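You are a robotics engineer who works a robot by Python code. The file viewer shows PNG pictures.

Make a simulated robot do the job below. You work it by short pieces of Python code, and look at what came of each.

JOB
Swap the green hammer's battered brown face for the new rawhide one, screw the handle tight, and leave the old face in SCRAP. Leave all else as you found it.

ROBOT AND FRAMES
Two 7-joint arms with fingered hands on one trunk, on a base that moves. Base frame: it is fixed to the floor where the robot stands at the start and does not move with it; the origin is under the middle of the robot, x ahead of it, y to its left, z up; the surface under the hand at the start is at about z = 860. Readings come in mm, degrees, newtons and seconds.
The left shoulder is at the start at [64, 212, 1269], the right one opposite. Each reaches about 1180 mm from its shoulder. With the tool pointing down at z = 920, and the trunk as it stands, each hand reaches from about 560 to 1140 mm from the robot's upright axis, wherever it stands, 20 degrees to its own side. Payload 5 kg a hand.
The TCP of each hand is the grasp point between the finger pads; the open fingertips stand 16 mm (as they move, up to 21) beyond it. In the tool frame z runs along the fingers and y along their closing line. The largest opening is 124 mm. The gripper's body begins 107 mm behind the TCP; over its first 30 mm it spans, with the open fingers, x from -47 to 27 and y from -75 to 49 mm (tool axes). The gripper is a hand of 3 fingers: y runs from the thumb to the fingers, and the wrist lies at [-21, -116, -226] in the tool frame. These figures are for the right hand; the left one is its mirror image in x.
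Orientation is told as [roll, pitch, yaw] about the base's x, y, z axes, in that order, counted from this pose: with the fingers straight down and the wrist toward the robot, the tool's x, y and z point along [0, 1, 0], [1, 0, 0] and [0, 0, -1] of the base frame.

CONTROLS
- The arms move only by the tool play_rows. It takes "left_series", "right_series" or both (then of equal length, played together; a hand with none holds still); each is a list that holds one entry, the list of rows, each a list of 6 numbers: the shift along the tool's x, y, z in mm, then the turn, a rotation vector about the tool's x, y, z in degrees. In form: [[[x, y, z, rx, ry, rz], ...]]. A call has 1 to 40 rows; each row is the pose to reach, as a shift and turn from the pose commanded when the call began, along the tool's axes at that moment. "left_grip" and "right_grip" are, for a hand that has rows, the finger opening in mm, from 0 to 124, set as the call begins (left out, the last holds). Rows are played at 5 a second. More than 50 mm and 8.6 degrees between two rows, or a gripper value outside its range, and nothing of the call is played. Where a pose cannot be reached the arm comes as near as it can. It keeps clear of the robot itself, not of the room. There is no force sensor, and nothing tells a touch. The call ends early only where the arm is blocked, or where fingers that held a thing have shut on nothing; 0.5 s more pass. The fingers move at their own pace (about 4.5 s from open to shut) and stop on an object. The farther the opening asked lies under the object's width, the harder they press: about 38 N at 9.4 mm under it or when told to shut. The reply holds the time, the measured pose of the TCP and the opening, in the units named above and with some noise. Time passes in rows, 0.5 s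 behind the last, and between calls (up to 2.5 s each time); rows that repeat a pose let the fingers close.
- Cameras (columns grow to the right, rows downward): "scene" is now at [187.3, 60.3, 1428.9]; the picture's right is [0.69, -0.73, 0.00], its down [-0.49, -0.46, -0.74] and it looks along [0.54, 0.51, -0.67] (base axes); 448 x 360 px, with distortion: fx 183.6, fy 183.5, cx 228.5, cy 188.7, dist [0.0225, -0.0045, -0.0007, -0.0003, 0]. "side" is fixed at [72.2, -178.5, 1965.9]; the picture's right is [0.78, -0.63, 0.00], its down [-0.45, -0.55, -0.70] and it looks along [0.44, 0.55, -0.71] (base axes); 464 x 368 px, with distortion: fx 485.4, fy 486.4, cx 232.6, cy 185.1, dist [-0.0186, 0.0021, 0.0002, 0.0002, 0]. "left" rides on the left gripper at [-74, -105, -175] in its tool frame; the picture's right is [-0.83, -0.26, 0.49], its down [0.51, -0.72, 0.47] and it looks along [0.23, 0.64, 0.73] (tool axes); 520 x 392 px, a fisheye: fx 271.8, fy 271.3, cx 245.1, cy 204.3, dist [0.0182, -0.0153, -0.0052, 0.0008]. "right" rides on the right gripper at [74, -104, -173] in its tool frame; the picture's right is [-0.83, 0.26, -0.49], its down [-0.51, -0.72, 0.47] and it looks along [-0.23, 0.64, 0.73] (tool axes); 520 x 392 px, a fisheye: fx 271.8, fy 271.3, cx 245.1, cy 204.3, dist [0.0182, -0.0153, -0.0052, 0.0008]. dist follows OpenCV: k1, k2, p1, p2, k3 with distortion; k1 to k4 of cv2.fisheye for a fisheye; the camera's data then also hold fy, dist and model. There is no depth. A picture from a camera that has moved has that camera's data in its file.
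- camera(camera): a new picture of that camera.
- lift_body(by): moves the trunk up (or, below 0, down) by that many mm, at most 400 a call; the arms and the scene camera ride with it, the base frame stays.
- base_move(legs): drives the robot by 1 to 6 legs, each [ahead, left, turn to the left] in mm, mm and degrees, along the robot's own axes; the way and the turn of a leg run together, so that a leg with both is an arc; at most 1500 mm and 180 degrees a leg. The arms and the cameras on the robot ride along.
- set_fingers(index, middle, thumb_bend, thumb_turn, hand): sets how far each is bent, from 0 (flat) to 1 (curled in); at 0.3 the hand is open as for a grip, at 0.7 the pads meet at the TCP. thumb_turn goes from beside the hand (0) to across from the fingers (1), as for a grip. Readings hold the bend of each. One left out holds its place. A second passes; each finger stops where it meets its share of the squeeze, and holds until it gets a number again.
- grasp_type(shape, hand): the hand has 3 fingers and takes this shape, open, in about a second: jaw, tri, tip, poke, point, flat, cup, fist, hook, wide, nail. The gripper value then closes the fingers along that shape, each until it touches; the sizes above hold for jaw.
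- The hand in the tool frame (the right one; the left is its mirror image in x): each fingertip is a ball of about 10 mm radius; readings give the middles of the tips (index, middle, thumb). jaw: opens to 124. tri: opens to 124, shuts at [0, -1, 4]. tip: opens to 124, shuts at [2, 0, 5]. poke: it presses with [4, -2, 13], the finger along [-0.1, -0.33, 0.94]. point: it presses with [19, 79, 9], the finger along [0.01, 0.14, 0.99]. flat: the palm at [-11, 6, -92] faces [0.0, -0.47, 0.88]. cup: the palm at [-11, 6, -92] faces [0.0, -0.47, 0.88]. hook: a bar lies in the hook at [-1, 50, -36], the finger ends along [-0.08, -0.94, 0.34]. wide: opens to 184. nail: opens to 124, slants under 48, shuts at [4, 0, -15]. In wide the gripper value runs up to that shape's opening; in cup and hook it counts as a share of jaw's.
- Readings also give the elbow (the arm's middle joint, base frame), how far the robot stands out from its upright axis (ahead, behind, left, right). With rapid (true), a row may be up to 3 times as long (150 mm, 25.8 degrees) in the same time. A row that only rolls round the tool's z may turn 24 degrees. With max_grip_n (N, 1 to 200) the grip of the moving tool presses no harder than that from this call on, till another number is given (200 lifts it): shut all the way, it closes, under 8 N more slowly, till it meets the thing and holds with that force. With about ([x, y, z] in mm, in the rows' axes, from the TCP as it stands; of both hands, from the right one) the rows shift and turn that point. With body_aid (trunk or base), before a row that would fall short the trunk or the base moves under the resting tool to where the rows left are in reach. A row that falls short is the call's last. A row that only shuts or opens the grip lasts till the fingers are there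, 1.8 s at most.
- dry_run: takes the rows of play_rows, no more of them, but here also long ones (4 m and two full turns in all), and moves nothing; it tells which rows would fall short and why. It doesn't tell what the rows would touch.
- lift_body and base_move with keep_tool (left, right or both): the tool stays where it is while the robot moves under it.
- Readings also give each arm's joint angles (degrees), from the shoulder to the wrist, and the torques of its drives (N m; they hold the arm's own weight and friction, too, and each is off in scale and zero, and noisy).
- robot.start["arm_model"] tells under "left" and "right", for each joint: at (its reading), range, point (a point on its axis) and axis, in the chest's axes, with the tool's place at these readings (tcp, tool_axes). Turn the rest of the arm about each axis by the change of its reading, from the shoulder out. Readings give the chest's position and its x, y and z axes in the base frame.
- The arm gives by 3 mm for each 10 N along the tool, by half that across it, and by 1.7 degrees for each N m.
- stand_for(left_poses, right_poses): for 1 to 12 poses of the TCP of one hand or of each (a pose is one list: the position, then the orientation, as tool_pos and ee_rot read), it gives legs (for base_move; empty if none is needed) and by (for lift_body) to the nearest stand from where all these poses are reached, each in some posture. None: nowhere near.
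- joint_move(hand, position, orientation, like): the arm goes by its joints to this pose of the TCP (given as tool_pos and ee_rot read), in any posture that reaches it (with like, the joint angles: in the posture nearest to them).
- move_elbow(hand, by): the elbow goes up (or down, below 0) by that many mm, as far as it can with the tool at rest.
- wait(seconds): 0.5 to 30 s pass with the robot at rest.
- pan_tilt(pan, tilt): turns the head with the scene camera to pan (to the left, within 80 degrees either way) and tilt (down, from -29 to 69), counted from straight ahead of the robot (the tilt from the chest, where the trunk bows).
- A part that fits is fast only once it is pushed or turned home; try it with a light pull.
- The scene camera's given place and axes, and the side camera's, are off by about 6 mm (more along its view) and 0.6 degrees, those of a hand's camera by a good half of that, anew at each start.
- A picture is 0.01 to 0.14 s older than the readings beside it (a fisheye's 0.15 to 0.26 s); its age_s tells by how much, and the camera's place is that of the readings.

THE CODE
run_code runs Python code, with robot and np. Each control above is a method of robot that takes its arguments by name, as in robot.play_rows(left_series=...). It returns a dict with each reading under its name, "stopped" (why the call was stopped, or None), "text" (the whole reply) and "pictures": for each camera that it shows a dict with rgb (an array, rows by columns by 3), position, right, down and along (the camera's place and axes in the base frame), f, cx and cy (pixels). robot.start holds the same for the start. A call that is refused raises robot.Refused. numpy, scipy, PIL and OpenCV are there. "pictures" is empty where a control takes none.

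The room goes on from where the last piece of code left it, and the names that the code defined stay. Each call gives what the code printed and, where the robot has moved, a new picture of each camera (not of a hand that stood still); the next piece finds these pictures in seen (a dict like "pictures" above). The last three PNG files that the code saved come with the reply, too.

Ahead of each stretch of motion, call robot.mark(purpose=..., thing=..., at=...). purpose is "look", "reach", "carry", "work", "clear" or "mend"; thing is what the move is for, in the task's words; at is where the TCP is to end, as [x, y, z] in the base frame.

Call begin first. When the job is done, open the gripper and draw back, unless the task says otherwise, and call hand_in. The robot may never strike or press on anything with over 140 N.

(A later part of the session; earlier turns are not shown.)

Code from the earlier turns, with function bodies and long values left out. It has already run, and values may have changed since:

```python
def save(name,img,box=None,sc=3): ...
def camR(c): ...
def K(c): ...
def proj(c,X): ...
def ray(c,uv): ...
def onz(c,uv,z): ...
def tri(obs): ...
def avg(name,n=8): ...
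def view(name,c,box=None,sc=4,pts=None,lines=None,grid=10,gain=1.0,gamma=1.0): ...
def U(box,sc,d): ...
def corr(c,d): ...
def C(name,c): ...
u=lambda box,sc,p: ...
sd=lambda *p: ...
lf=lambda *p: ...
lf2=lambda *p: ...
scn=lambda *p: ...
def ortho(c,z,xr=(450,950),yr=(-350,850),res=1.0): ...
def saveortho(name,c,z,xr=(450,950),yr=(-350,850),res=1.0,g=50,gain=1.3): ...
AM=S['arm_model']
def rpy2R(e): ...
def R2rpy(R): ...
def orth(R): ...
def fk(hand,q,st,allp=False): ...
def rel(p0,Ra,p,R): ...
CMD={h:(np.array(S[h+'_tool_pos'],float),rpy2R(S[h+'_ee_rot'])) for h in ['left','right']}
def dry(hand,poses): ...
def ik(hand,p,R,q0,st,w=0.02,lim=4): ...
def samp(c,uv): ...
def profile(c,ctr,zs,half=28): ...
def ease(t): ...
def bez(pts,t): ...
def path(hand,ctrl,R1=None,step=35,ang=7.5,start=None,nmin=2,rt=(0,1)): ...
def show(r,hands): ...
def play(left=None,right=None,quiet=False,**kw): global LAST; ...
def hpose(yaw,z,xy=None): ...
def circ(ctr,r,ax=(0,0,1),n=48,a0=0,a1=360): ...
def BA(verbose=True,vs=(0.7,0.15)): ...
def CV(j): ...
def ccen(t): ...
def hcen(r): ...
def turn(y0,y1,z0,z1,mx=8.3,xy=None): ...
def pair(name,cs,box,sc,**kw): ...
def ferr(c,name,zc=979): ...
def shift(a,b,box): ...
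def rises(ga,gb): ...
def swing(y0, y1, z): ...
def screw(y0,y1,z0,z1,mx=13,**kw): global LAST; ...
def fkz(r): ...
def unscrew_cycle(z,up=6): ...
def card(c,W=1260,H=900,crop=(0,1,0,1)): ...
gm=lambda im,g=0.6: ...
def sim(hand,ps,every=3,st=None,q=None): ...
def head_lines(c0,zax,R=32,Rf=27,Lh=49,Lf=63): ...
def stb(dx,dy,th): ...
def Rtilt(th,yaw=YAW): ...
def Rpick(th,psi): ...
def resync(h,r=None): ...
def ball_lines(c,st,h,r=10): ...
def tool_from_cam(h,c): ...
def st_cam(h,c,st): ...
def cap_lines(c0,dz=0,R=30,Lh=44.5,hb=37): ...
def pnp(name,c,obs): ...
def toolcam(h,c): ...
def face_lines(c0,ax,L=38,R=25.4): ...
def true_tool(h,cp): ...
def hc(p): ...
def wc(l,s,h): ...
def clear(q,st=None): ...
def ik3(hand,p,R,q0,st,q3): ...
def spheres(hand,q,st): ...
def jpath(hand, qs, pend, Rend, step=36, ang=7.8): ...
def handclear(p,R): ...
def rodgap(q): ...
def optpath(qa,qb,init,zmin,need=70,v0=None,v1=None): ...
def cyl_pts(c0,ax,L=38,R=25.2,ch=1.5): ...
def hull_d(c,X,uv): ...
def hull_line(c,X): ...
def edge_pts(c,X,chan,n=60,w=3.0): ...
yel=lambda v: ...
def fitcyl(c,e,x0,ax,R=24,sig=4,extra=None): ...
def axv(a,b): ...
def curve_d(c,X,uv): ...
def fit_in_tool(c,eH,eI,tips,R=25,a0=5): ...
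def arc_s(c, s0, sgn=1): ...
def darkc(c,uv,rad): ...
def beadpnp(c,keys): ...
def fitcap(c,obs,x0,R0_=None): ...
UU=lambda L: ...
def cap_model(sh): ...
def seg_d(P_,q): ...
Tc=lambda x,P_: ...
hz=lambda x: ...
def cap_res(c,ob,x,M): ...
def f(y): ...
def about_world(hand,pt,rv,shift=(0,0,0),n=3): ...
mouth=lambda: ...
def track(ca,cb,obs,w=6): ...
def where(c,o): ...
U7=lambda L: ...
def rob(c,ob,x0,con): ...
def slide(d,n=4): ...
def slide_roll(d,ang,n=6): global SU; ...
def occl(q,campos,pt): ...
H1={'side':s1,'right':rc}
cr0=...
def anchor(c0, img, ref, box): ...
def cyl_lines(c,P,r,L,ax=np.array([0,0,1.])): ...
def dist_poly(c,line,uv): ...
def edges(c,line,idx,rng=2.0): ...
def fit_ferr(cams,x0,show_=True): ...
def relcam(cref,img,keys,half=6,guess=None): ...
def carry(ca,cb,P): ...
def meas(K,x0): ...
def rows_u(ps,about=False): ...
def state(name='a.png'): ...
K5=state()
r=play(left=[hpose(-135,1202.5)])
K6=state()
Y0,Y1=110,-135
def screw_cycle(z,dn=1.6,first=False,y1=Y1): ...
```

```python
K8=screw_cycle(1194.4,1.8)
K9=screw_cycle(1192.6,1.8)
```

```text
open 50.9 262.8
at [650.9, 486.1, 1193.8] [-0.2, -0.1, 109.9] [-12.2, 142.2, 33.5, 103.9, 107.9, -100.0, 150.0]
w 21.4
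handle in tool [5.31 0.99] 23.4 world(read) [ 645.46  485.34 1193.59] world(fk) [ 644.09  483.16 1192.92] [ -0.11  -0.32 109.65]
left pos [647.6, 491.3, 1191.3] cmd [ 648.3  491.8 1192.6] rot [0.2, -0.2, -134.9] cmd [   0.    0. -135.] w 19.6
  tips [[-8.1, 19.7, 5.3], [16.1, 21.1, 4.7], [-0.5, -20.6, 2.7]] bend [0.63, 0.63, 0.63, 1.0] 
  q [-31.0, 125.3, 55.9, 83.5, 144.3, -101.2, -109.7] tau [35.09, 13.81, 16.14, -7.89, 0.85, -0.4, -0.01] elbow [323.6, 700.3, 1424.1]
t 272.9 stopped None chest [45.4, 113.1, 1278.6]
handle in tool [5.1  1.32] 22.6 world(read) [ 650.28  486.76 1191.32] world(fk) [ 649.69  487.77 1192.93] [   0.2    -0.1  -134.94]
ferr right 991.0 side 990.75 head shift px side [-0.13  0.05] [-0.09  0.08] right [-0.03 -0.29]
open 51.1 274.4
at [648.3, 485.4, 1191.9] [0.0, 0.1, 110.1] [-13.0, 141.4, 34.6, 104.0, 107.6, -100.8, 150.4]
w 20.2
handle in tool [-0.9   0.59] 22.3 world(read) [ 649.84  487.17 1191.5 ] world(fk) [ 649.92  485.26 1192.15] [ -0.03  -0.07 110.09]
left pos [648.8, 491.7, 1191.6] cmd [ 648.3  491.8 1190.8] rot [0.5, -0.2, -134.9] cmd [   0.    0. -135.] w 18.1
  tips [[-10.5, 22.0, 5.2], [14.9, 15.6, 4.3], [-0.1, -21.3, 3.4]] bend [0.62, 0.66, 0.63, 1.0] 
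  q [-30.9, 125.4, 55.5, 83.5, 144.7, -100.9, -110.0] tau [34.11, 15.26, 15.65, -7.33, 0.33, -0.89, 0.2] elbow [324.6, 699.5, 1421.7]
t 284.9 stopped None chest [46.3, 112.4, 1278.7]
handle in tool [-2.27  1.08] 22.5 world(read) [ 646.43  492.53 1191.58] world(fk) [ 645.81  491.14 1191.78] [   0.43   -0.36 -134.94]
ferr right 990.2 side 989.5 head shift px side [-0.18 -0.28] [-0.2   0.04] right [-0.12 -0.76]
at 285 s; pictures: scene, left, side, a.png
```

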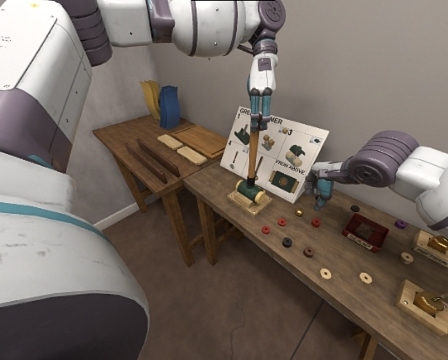

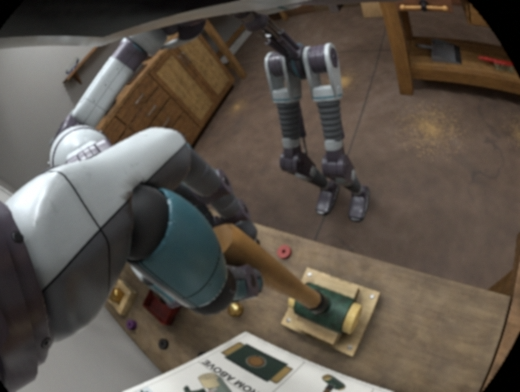

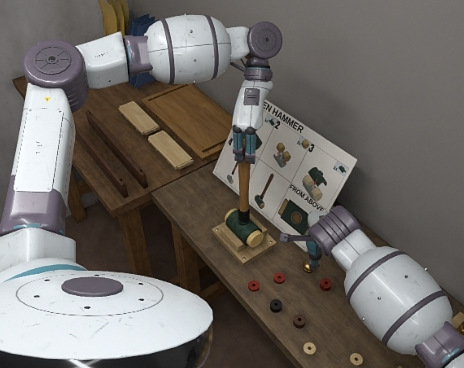

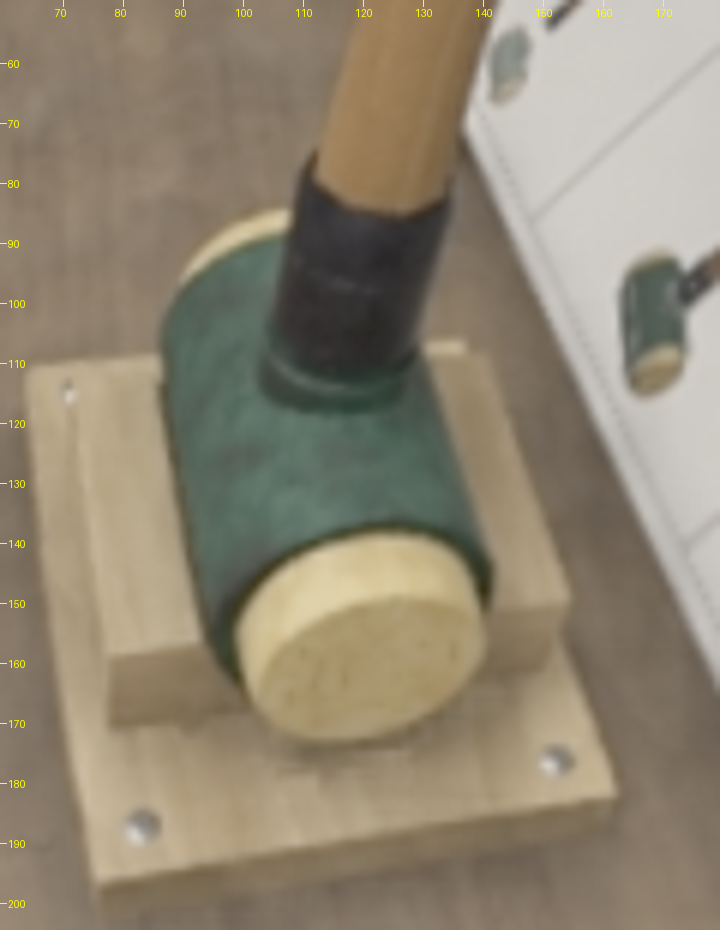

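```python
K10=screw_cycle(1190.8,1.7)
K11=screw_cycle(1189.1,1.7)
```

```text
open 52.7 286.4
at [650.6, 485.7, 1191.0] [-0.4, 0.1, 109.9] [-11.9, 142.6, 32.6, 104.2, 108.1, -99.1, 150.1]
w 21.1
handle in tool [6.57 3.46] 22.7 world(read) [ 642.94  488.22 1190.46] world(fk) [ 642.72  487.68 1190.47] [ -0.32  -0.16 109.81]
left pos [648.0, 493.1, 1189.3] cmd [ 648.3  491.8 1189.1] rot [0.3, -0.1, -134.7] cmd [   0.    0. -135.] w 19.8
  tips [[-9.8, 17.6, 3.7], [14.7, 23.5, 5.1], [-1.4, -17.9, 2.0]] bend [0.65, 0.61, 0.65, 1.0] 
  q [-30.3, 125.4, 54.5, 83.7, 144.6, -100.5, -110.2] tau [33.09, 15.47, 15.53, -5.25, 0.97, -0.45, 0.15] elbow [322.9, 700.5, 1424.3]
t 297.2 stopped None chest [47.1, 113.6, 1277.5]
handle in tool [6.73 2.77] 22.2 world(read) [ 650.84  486.4  1189.34] world(fk) [ 651.37  487.31 1188.76] [   0.26    0.02 -134.73]
ferr right 988.5 side 988.25 head shift px side [-0.1   0.07] [-0.09  0.1 ] right [-0.03 -0.2 ]
open 53.6 298.8
at [649.7, 485.9, 1189.5] [0.0, 0.0, 110.0] [-12.5, 142.4, 33.0, 103.9, 108.1, -99.4, 150.1]
w 20.7
handle in tool [0.94 1.19] 22.7 world(read) [ 648.31  486.5  1189.3 ] world(fk) [ 648.21  485.99 1187.99] [ -0.02  -0.05 110.06]
left pos [647.3, 491.1, 1186.8] cmd [ 648.3  491.8 1187.4] rot [0.5, 0.1, -134.9] cmd [   0.    0. -135.] w 19.0
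  tips [[-10.7, 21.0, 4.7], [16.0, 18.2, 5.2], [0.7, -20.6, 3.5]] bend [0.63, 0.65, 0.63, 1.0] 
  q [-30.1, 125.5, 54.3, 84.0, 144.7, -100.2, -110.3] tau [32.36, 15.55, 14.78, -7.42, 0.37, -0.95, 0.23] elbow [321.5, 697.9, 1424.7]
t 309.5 stopped None chest [46.7, 113.6, 1277.8]
handle in tool [0.78 1.78] 22.4 world(read) [ 646.59  489.28 1186.8 ] world(fk) [ 647.04  489.69 1188.11] [   0.35    0.05 -134.94]
ferr right 987.5 side 987.0 head shift px side [-0.19 -0.23] [-0.19  0.02] right [-0.16 -0.64]
at 309 s; pictures: scene, left, side, a.png
```

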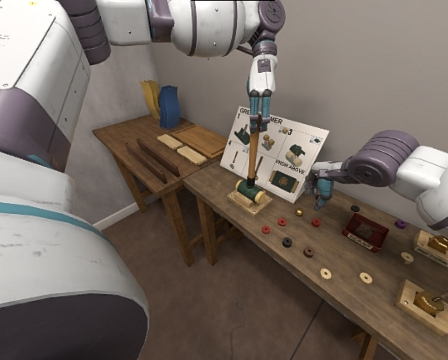

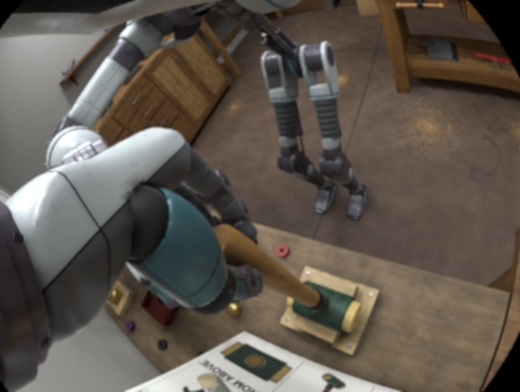

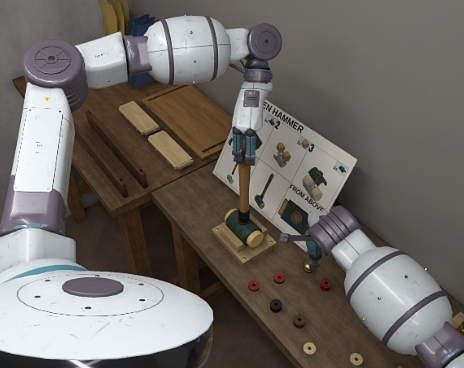

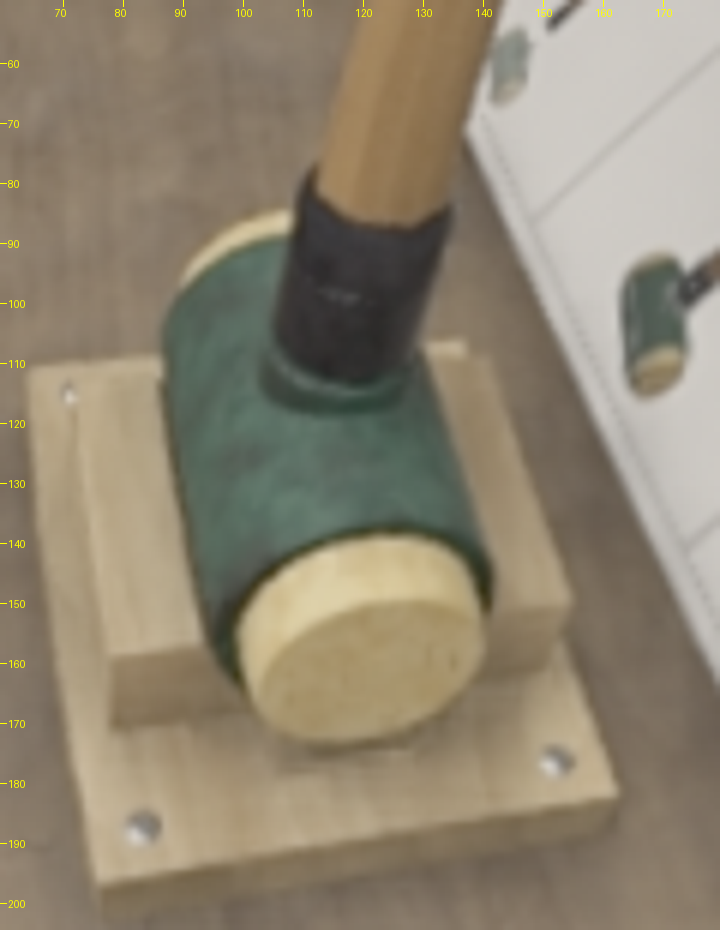

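```python
K12=screw_cycle(1187.4,2.0)
L12=avg('left',4)
view('b.png',L12,(190,205,340,330),6,gamma=.7)
```

```text
open 53.2 311.2
at [650.0, 486.2, 1185.9] [0.0, 0.0, 110.3] [-13.7, 141.4, 34.4, 104.0, 107.3, -100.5, 150.9]
w 24.8
handle in tool [5.29 2.08] 23.1 world(read) [ 644.02  486.84 1187.09] world(fk) [ 643.97  487.86 1185.25] [ -0.1   -0.14 110.12]
left pos [646.6, 492.1, 1185.5] cmd [ 648.3  491.8 1185.4] rot [0.2, 0.1, -135.0] cmd [   0.    0. -135.] w 21.3
  tips [[-8.7, 19.8, 4.9], [16.2, 19.9, 3.8], [-0.5, -20.3, 2.9]] bend [0.63, 0.63, 0.63, 1.0] 
  q [-30.5, 125.4, 54.5, 84.0, 144.4, -100.3, -110.3] tau [32.03, 14.18, 14.49, -7.0, 0.25, -0.8, 0.19] elbow [324.7, 697.1, 1423.6]
t 321.4 stopped None chest [45.7, 112.9, 1277.1]
handle in tool [3.82 1.47] 22.2 world(read) [ 648.26  488.35 1185.51] world(fk) [ 648.16  488.31 1184.62] [   0.12    0.05 -135.  ]
ferr right 986.1 side 985.25 head shift px side [-0.14  0.02] [-0.11  0.07] right [-0.13 -0.3 ]
at 321 s; pictures: scene, side, a.png, b.png
```

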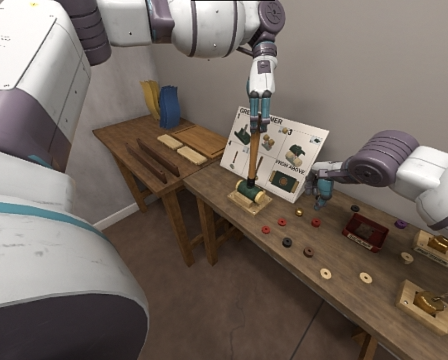

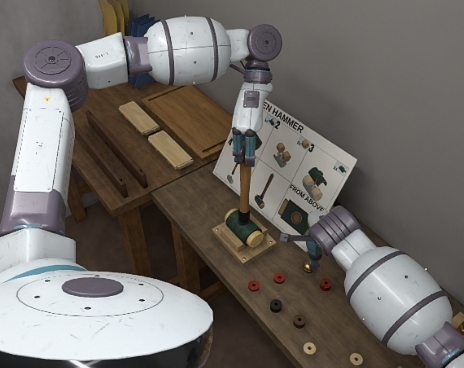

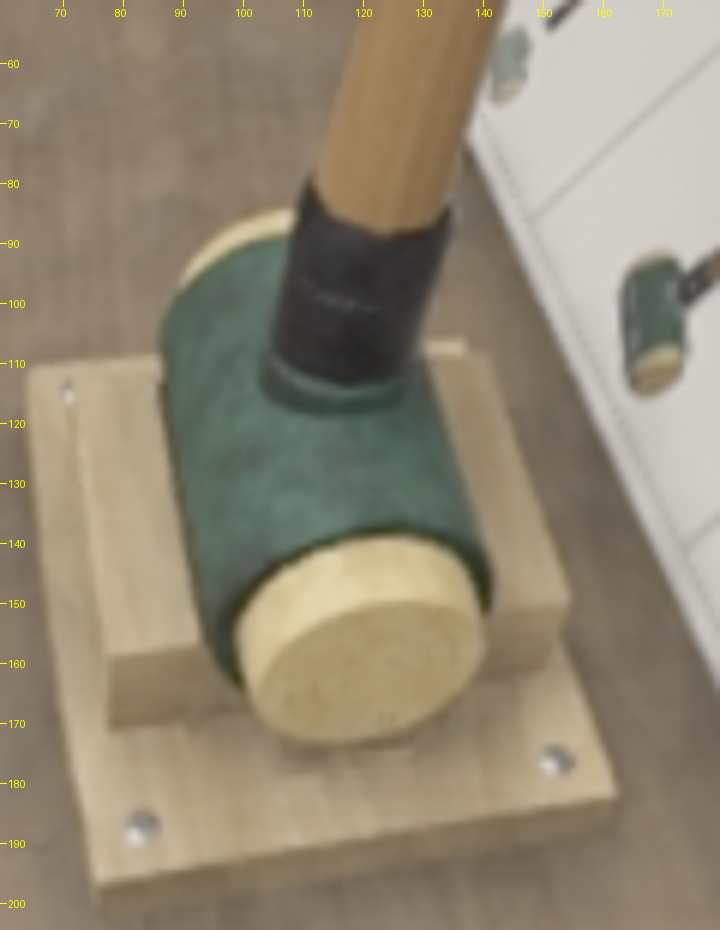

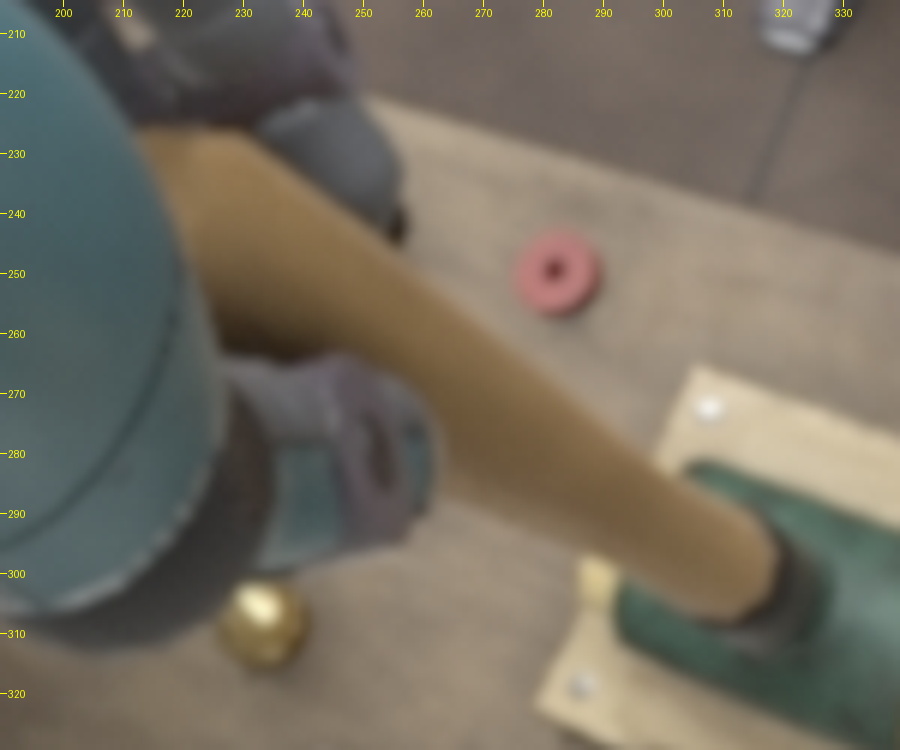

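```python
print('j7 axis in tool',np.array(AM['left']['tool_axes'])@np.array(AM['left']['axis'][6]))
def regrip(z,yfrom,y0=Y0):
    robot.mark(purpose='reach',thing="green hammer's handle (regrip)",at=[float(x) for x in hpose(y0,z)[0]])
    r=play(left=[CMD['left']],left_grip=52,quiet=True); assert r['left_width']>45 and not r['stopped']
    r=play(left=swing(yfrom,y0,z),quiet=True); assert not r['stopped']
    robot.mark(purpose='work',thing="green hammer's handle (screw tight)",at=[float(x) for x in hpose(Y1,z-2)[0]])
    r=play(left=[CMD['left']],left_grip=0,max_grip_n=200,quiet=True); print('w',r['left_width'],r['left_joint torques']); hcen(r); assert r['left_width']>15
    return r
regrip(1185.4,Y1)
SEG=[]
y=110; z=1185.4
for y2,z2 in ((25,1183.4),(-30,1183.0),(-85,1182.6),(-135,1182.3)):
    r=screw(y,y2,z,z2); y,z=y2,z2; hcen(r)
    K=state(); K['left']=avg('left',3); SEG.append((y,r,K))
    t7=r['left_joint torques'][6]; lag=r['left_ee_rot'][2]-y; print('>>> yaw',y,'tau7',t7,'lag',lag)
    if abs(t7-0.18)>0.35 or lag>0.9 or r['stopped']: break
pair('b.png',[K12['right']]+[s_[2]['right'] for s_ in SEG],(98,50,146,125),6,gamma=.6)
```

```text
j7 axis in tool [ 0.  -0.6 -0.8]
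w 22.6 [33.42, 14.61, 13.31, -9.88, -0.81, -0.88, 0.33]
handle in tool [0.33 1.26] 22.5 world(read) [ 648.37  487.77 1183.4 ] world(fk) [ 647.61  487.09 1184.05] [  0.11  -0.1  109.77]
left pos [644.2, 485.2, 1182.9] cmd [ 644.7  484.  1183.4] rot [0.1, -0.3, 24.8] cmd [ 0.  0. 25.] w 20.4
  tips [[-10.6, 20.3, 5.6], [15.9, 18.2, 3.9], [-0.4, -20.5, 2.6]] bend [0.63, 0.64, 0.62, 1.0] 
  q [-2.7, 116.8, 34.5, 123.1, 75.3, -70.8, 79.4] tau [21.86, 22.66, 13.88, -6.32, -0.69, 0.31, 0.15] elbow [194.6, 742.3, 1463.8]
t 331.1 stopped None chest [45.3, 115.1, 1277.7]
handle in tool [1.25 1.59] 22.1 world(read) [ 645.12  487.   1182.91] world(fk) [ 644.57  488.53 1183.52] [ 0.06 -0.32 24.78]
ferr right 985.5 side 984.5 head shift px side [0.07 0.08] [-0.07  0.08] right [ 0.13 -0.09]
>>> yaw 25 tau7 0.15 lag -0.1999999999999993
left pos [642.9, 487.5, 1184.1] cmd [ 642.8  487.6 1183. ] rot [0.2, -0.3, -30.0] cmd [  0.   0. -30.] w 21.1
  tips [[-9.9, 20.4, 4.5], [15.1, 18.6, 3.7], [-0.4, -20.5, 2.6]] bend [0.63, 0.64, 0.62, 1.0] 
  q [-4.7, 106.1, 38.0, 114.3, 103.3, -53.9, 4.0] tau [20.51, 26.88, 16.18, -5.6, -0.46, 0.68, 0.1] elbow [164.5, 780.9, 1386.8]
t 333.0 stopped None chest [46.2, 112.6, 1278.1]
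handle in tool [1.3  1.45] 22.0 world(read) [ 644.8   487.9  1184.11] world(fk) [ 644.28  487.35 1184.09] [  0.23  -0.31 -30.2 ]
ferr right 985.1 side 984.25 head shift px side [-0.05  0.01] [-0.15  0.12] right [ 0.07 -0.29]
>>> yaw -30 tau7 0.1 lag 0.0
left pos [642.6, 490.8, 1183.3] cmd [ 644.7  491.2 1182.6] rot [0.4, -0.1, -84.3] cmd [  0.   0. -85.] w 20.8
  tips [[-10.7, 21.8, 5.0], [14.5, 16.6, 4.3], [-4.8, -20.0, 3.4]] bend [0.63, 0.66, 0.62, 0.99] 
  q [-20.8, 113.3, 49.0, 96.4, 139.6, -72.1, -66.5] tau [25.79, 21.51, 15.5, -4.47, 0.25, -0.02, -0.18] elbow [233.0, 752.5, 1402.6]
t 334.9 stopped None chest [46.5, 112.2, 1278.1]
handle in tool [-1.7   1.75] 22.0 world(read) [ 641.08  488.89 1183.29] world(fk) [ 642.46  488.58 1183.48] [  0.35  -0.08 -84.3 ]
ferr right 985.0 side 983.75 head shift px side [-0.29 -0.08] [-0.26  0.13] right [-0.34 -0.59]
>>> yaw -85 tau7 -0.18 lag 0.7000000000000028
at 335 s; pictures: scene, left, side, a.png, b.png
```

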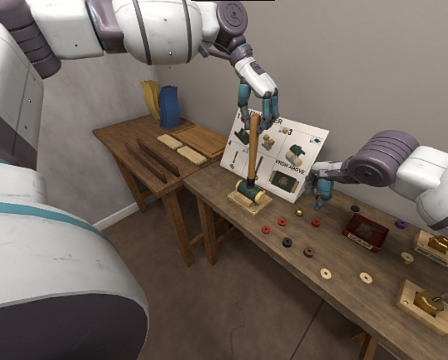

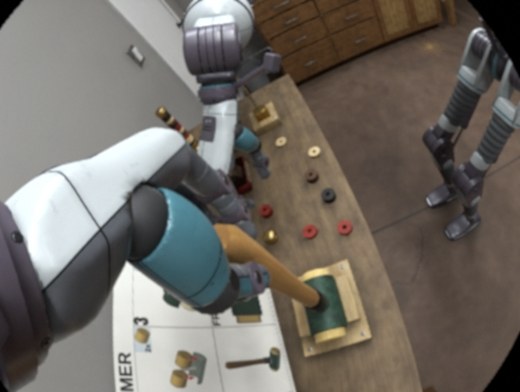

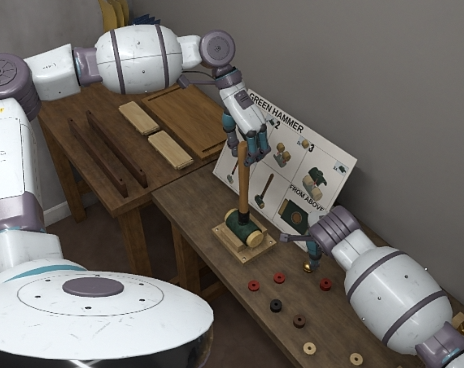

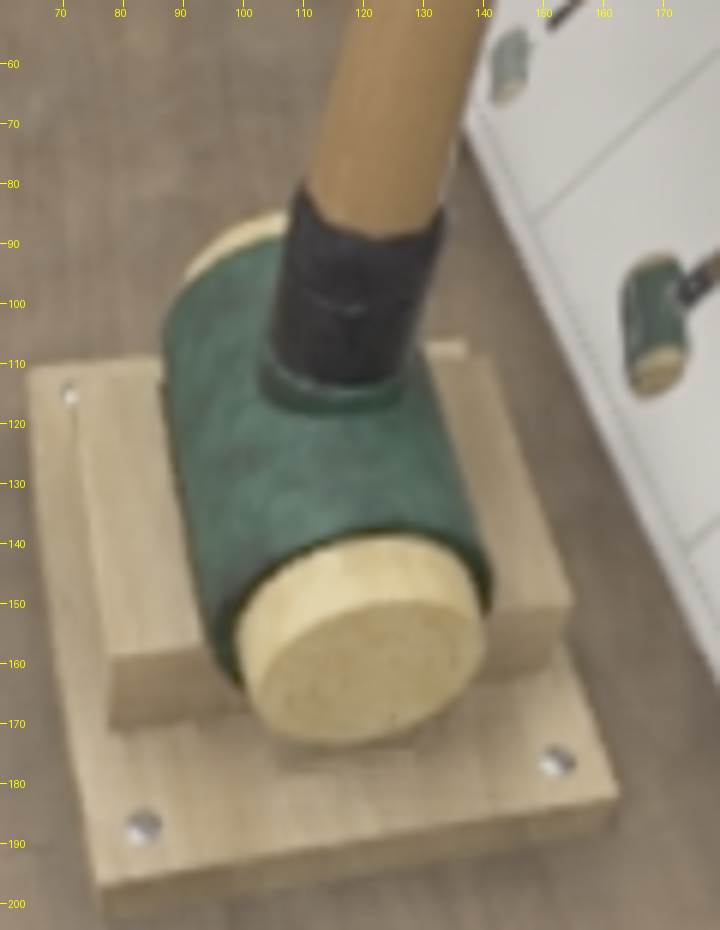

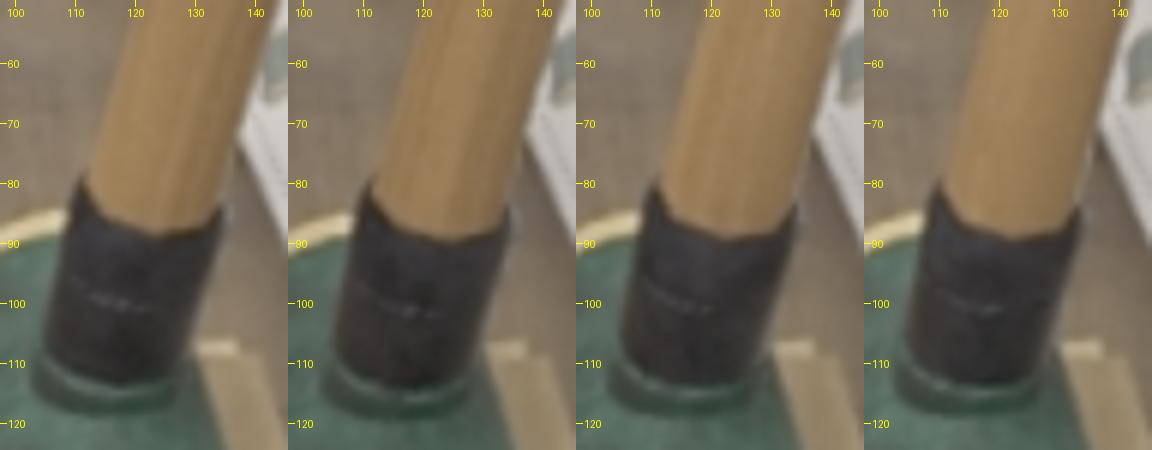

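```python
def hang(img,plot=None):
    # angle of the octagonal handle from the wood/ferrule boundary, and its grain unrolled
    cr=anchor(cr0,img,H1['right'],(75,172,165,200))
    P=np.array([647.2,487.6]); d=np.array(cr['position'])[:2]-P; d/=np.linalg.norm(d); n=np.array([-d[1],d[0]])
    ss=np.arange(-20,20.01,.1); prof=sum(samp(cr,proj(cr,np.c_[P+np.outer(ss,n),np.full(len(ss),zz)]))[:,0] for zz in np.arange(976,983,1.))
    gr=np.gradient(prof); a=np.clip(-gr,0,None)**2*(ss<-9); b=np.clip(gr,0,None)**2*(ss>9); off=((a*ss).sum()/a.sum()+(b*ss).sum()/b.sum())/2; P=P+n*off
    zs=np.arange(976,996,.05); S=np.arange(-11,11.1,.5); Z=[]
    for s_ in S:
        xy=P+d*np.sqrt(14**2-s_**2)+n*s_; w=samp(cr,proj(cr,np.c_[np.tile(xy,(len(zs),1)),zs]))[:,0]; w=(w-w[:60].mean())/(w[-60:].mean()-w[:60].mean()); Z.append(zs[np.argmax(w>.5)])
    Z=np.array(Z); th=np.degrees(np.arcsin(S/14)); A=np.c_[np.cos(np.radians(8*th)),np.sin(np.radians(8*th)),np.ones(len(S)),S,S**2]; k=np.linalg.lstsq(A,Z,rcond=None)[0]
    ph=np.degrees(np.arctan2(-k[1],-k[0]))/8
    return round(ph,1),round(np.hypot(k[0],k[1]),2),round(off,2),round(k[2],2)
for K in [K12]+[s_[2] for s_ in SEG]: print(hang(K['right']))
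def more(dy,dz=0.2):
    global y,z
    r=screw(y,y-dy,z,z-dz,mx=5); y-=dy; z-=dz; hcen(r)
    K=state(); K['right']=avg('right',10); K['left']=avg('left',3); SEG.append((y,r,K))
    print('>>> yaw',y,'tau7',r['left_joint torques'][6],'lag',r['left_ee_rot'][2]-y,'octagon',hang(K['right']))
more(14)
pair('b.png',[s_[2]['right'] for s_ in SEG[-3:]],(98,50,146,125),8,gamma=.6)
pair('c.png',[s_[2]['left'] for s_ in SEG[-3:]],(195,205,290,310),4.5,gamma=.7)
```

```text
(np.float64(9.6), np.float64(0.34), np.float64(0.15), np.float64(986.31))
(np.float64(17.4), np.float64(0.28), np.float64(-0.3), np.float64(985.82))
(np.float64(9.6), np.float64(0.31), np.float64(-0.45), np.float64(985.49))
(np.float64(12.7), np.float64(0.3), np.float64(-1.26), np.float64(985.3))
left pos [644.7, 493.2, 1184.5] cmd [ 645.6  491.7 1182.4] rot [0.5, 0.0, -98.0] cmd [  0.   0. -99.] w 20.8
  tips [[-10.7, 21.8, 5.0], [14.6, 15.6, 4.2], [-7.2, -20.3, 3.2]] bend [0.63, 0.66, 0.62, 0.99] 
  q [-24.3, 116.6, 51.1, 92.1, 143.3, -79.9, -79.6] tau [27.05, 19.96, 16.01, -5.31, 0.44, -0.23, -0.32] elbow [257.8, 742.3, 1408.5]
t 336.0 stopped None chest [46.4, 112.4, 1278.1]
handle in tool [-2.31  1.3 ] 22.1 world(read) [ 642.23  492.23 1184.48] world(fk) [ 642.75  490.2  1183.83] [  0.43   0.03 -98.05]
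ferr right 985.7 side 984.75 head shift px side [-0.4  -0.23] [-0.28  0.07] right [-0.57 -0.96]
>>> yaw -99 tau7 -0.32 lag 1.0 octagon (np.float64(-0.3), np.float64(0.32), np.float64(-1.45), np.float64(985.97))
at 336 s; pictures: scene, left, side, a.png, b.png, c.png
```

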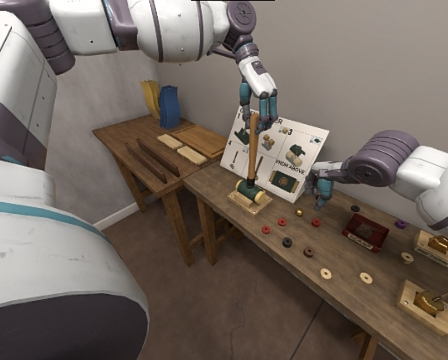

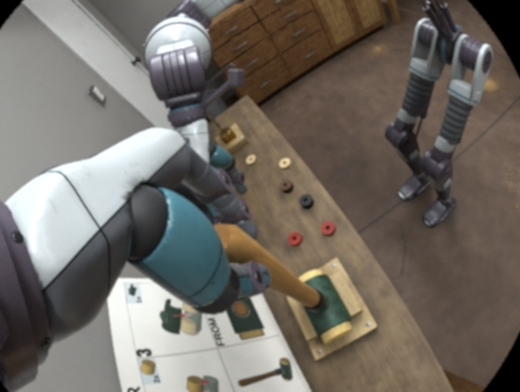

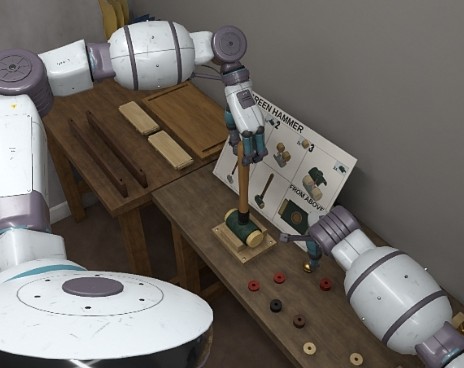

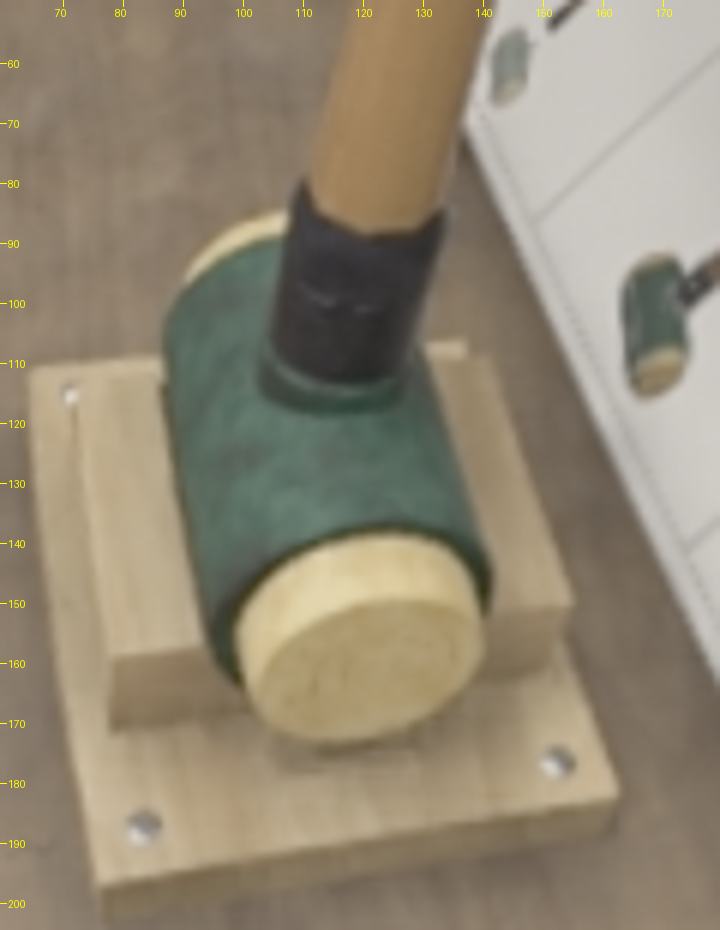

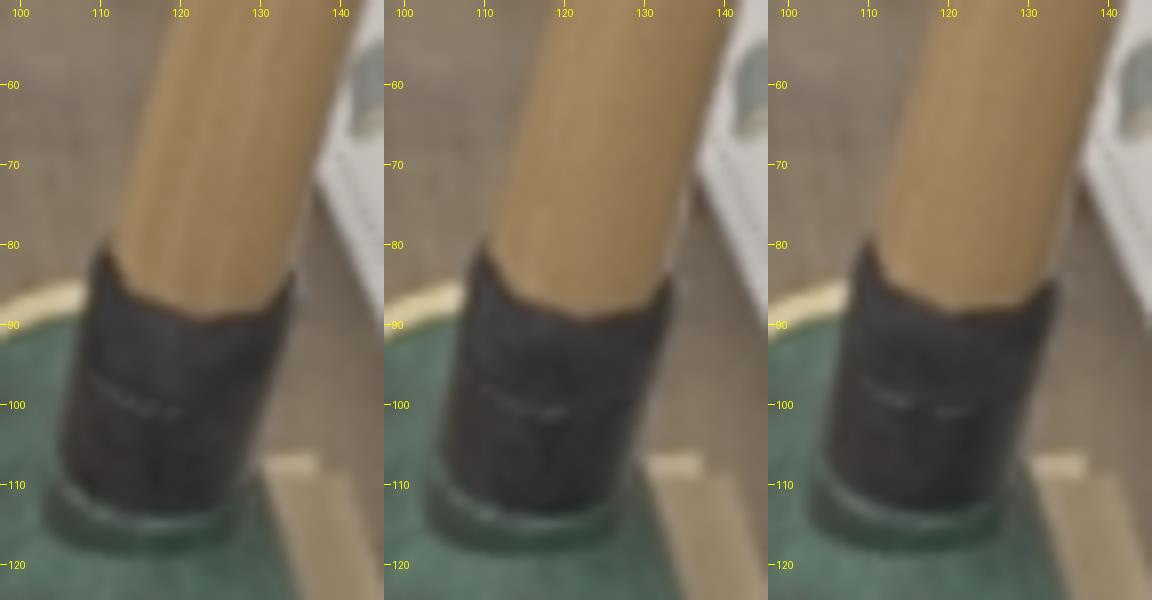

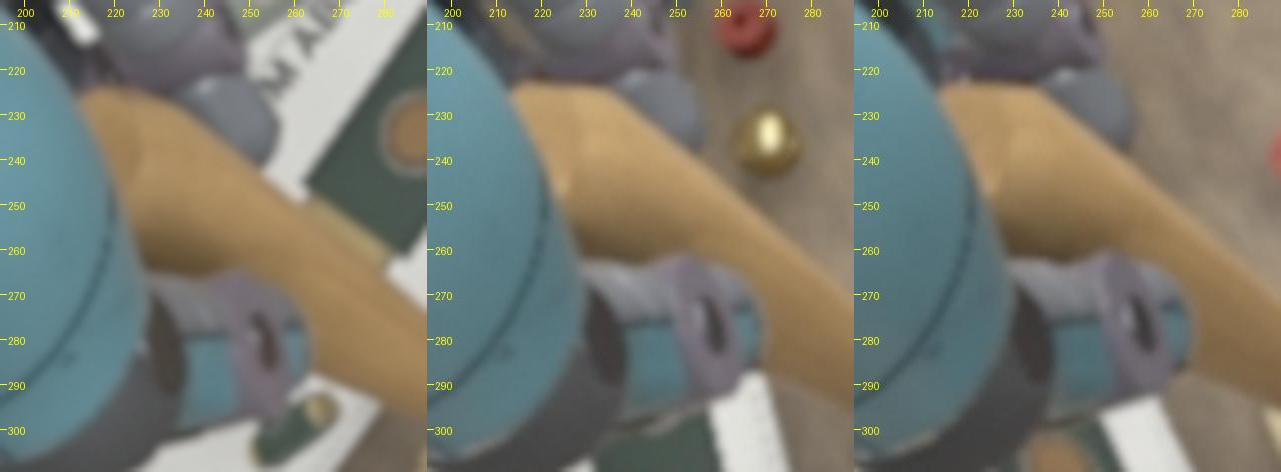

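```python
more(16,1.5)
pair('b.png',[s_[2]['right'] for s_ in SEG[-3:]],(98,50,146,125),8,gamma=.6)
pair('c.png',[s_[2]['left'] for s_ in SEG[-3:]],(195,205,290,310),4.5,gamma=.7)
```

```text
left pos [647.1, 491.5, 1183.8] cmd [ 646.8  492.  1180.9] rot [0.4, 0.0, -113.6] cmd [   0.    0. -115.] w 19.9
  tips [[-11.0, 22.1, 4.3], [16.2, 16.1, 3.7], [-8.3, -19.1, 1.5]] bend [0.62, 0.67, 0.63, 0.99] 
  q [-27.7, 120.4, 53.1, 87.9, 145.2, -88.8, -93.1] tau [26.85, 18.24, 14.35, -5.16, 0.06, -0.85, -0.4] elbow [289.2, 724.0, 1415.5]
t 337.5 stopped None chest [46.2, 112.2, 1278.2]
handle in tool [-1.16  2.06] 22.3 world(read) [ 645.21  490.08 1183.79] world(fk) [ 644.84  489.28 1183.94] [   0.46    0.   -113.65]
ferr right 985.3 side 984.75 head shift px side [-0.33 -0.19] [-0.21  0.06] right [-0.5  -0.82]
>>> yaw -115 tau7 -0.4 lag 1.4000000000000057 octagon (np.float64(-9.3), np.float64(0.34), np.float64(-0.91), np.float64(985.64))
at 338 s; pictures: scene, left, side, a.png, b.png, c.png
```

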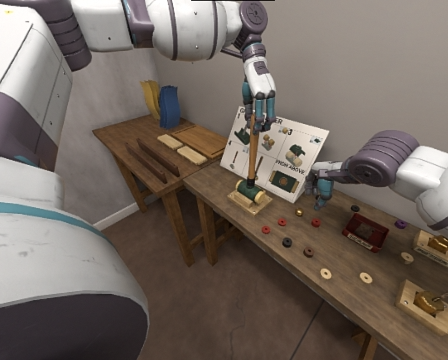

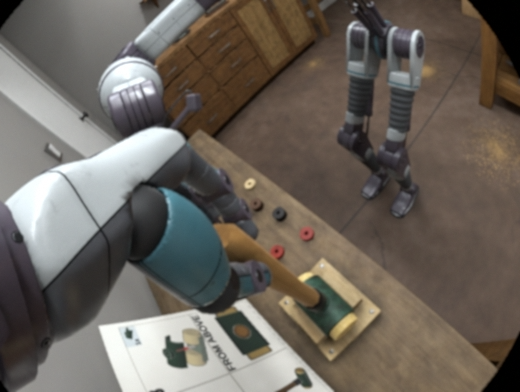

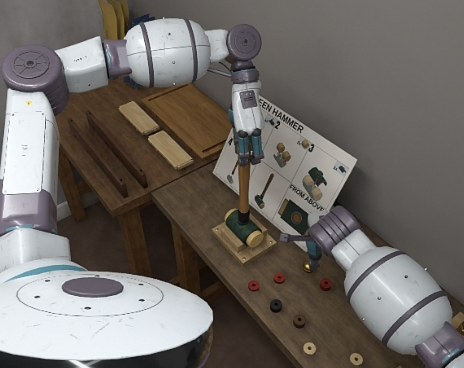

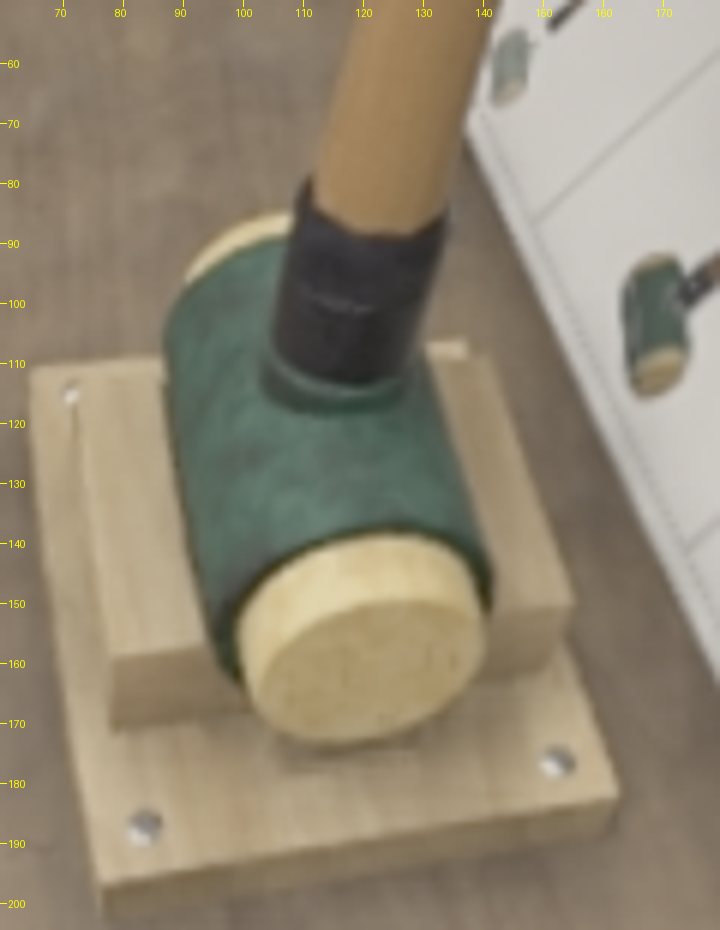

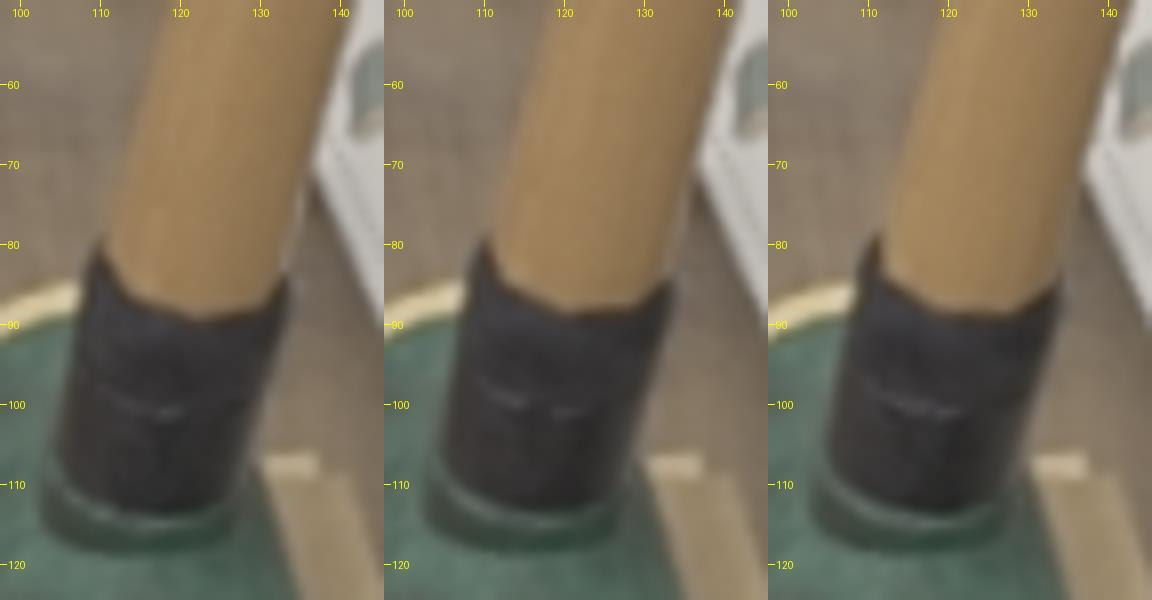

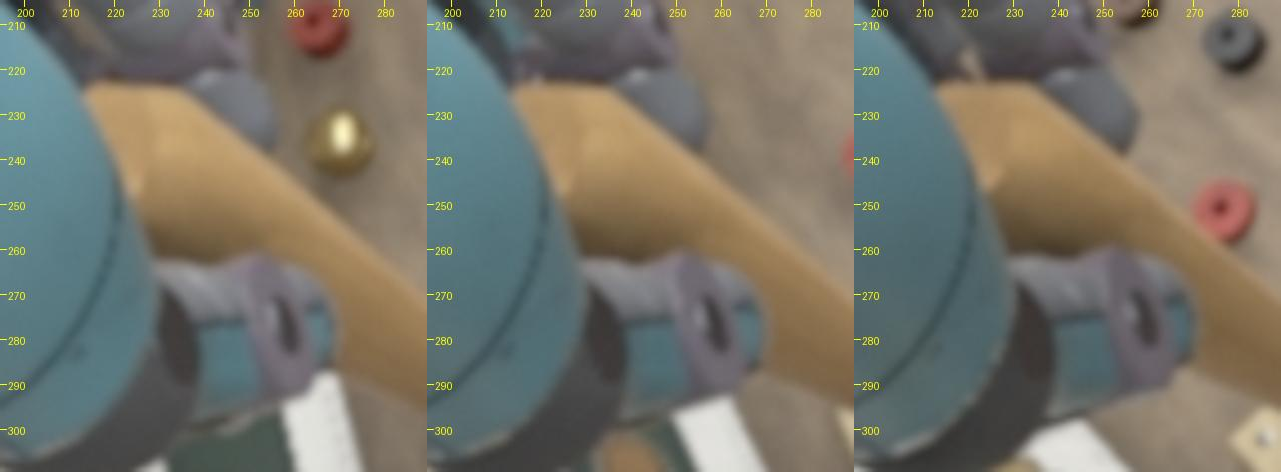

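```python
more(12,0.3)
pair('b.png',[s_[2]['right'] for s_ in SEG[-3:]],(98,50,146,125),8,gamma=.6)
pair('c.png',[s_[2]['left'] for s_ in SEG[-3:]],(195,205,290,310),4.5,gamma=.7)
```

```text
left pos [648.1, 491.7, 1183.1] cmd [ 647.7  492.  1180.6] rot [0.6, -0.1, -125.3] cmd [   0.    0. -127.] w 19.9
  tips [[-10.0, 23.0, 5.1], [17.1, 15.5, 3.4], [-9.6, -18.5, 1.8]] bend [0.62, 0.67, 0.63, 0.98] 
  q [-29.7, 123.1, 54.3, 85.4, 145.2, -95.2, -102.8] tau [28.9, 16.01, 12.76, -4.56, 0.26, -1.23, -0.45] elbow [305.9, 710.9, 1420.6]
t 338.6 stopped None chest [46.2, 112.1, 1278.2]
handle in tool [-1.13  2.33] 22.5 world(read) [ 645.83  490.45 1183.09] world(fk) [ 645.53  489.54 1184.06] [   0.61   -0.08 -125.39]
ferr right 985.6 side 984.75 head shift px side [-0.35 -0.2 ] [-0.22  0.03] right [-0.44 -0.81]
>>> yaw -127 tau7 -0.45 lag 1.7000000000000028 octagon (np.float64(-13.1), np.float64(0.29), np.float64(-0.67), np.float64(985.98))
at 339 s; pictures: scene, left, side, a.png, b.png, c.png
```

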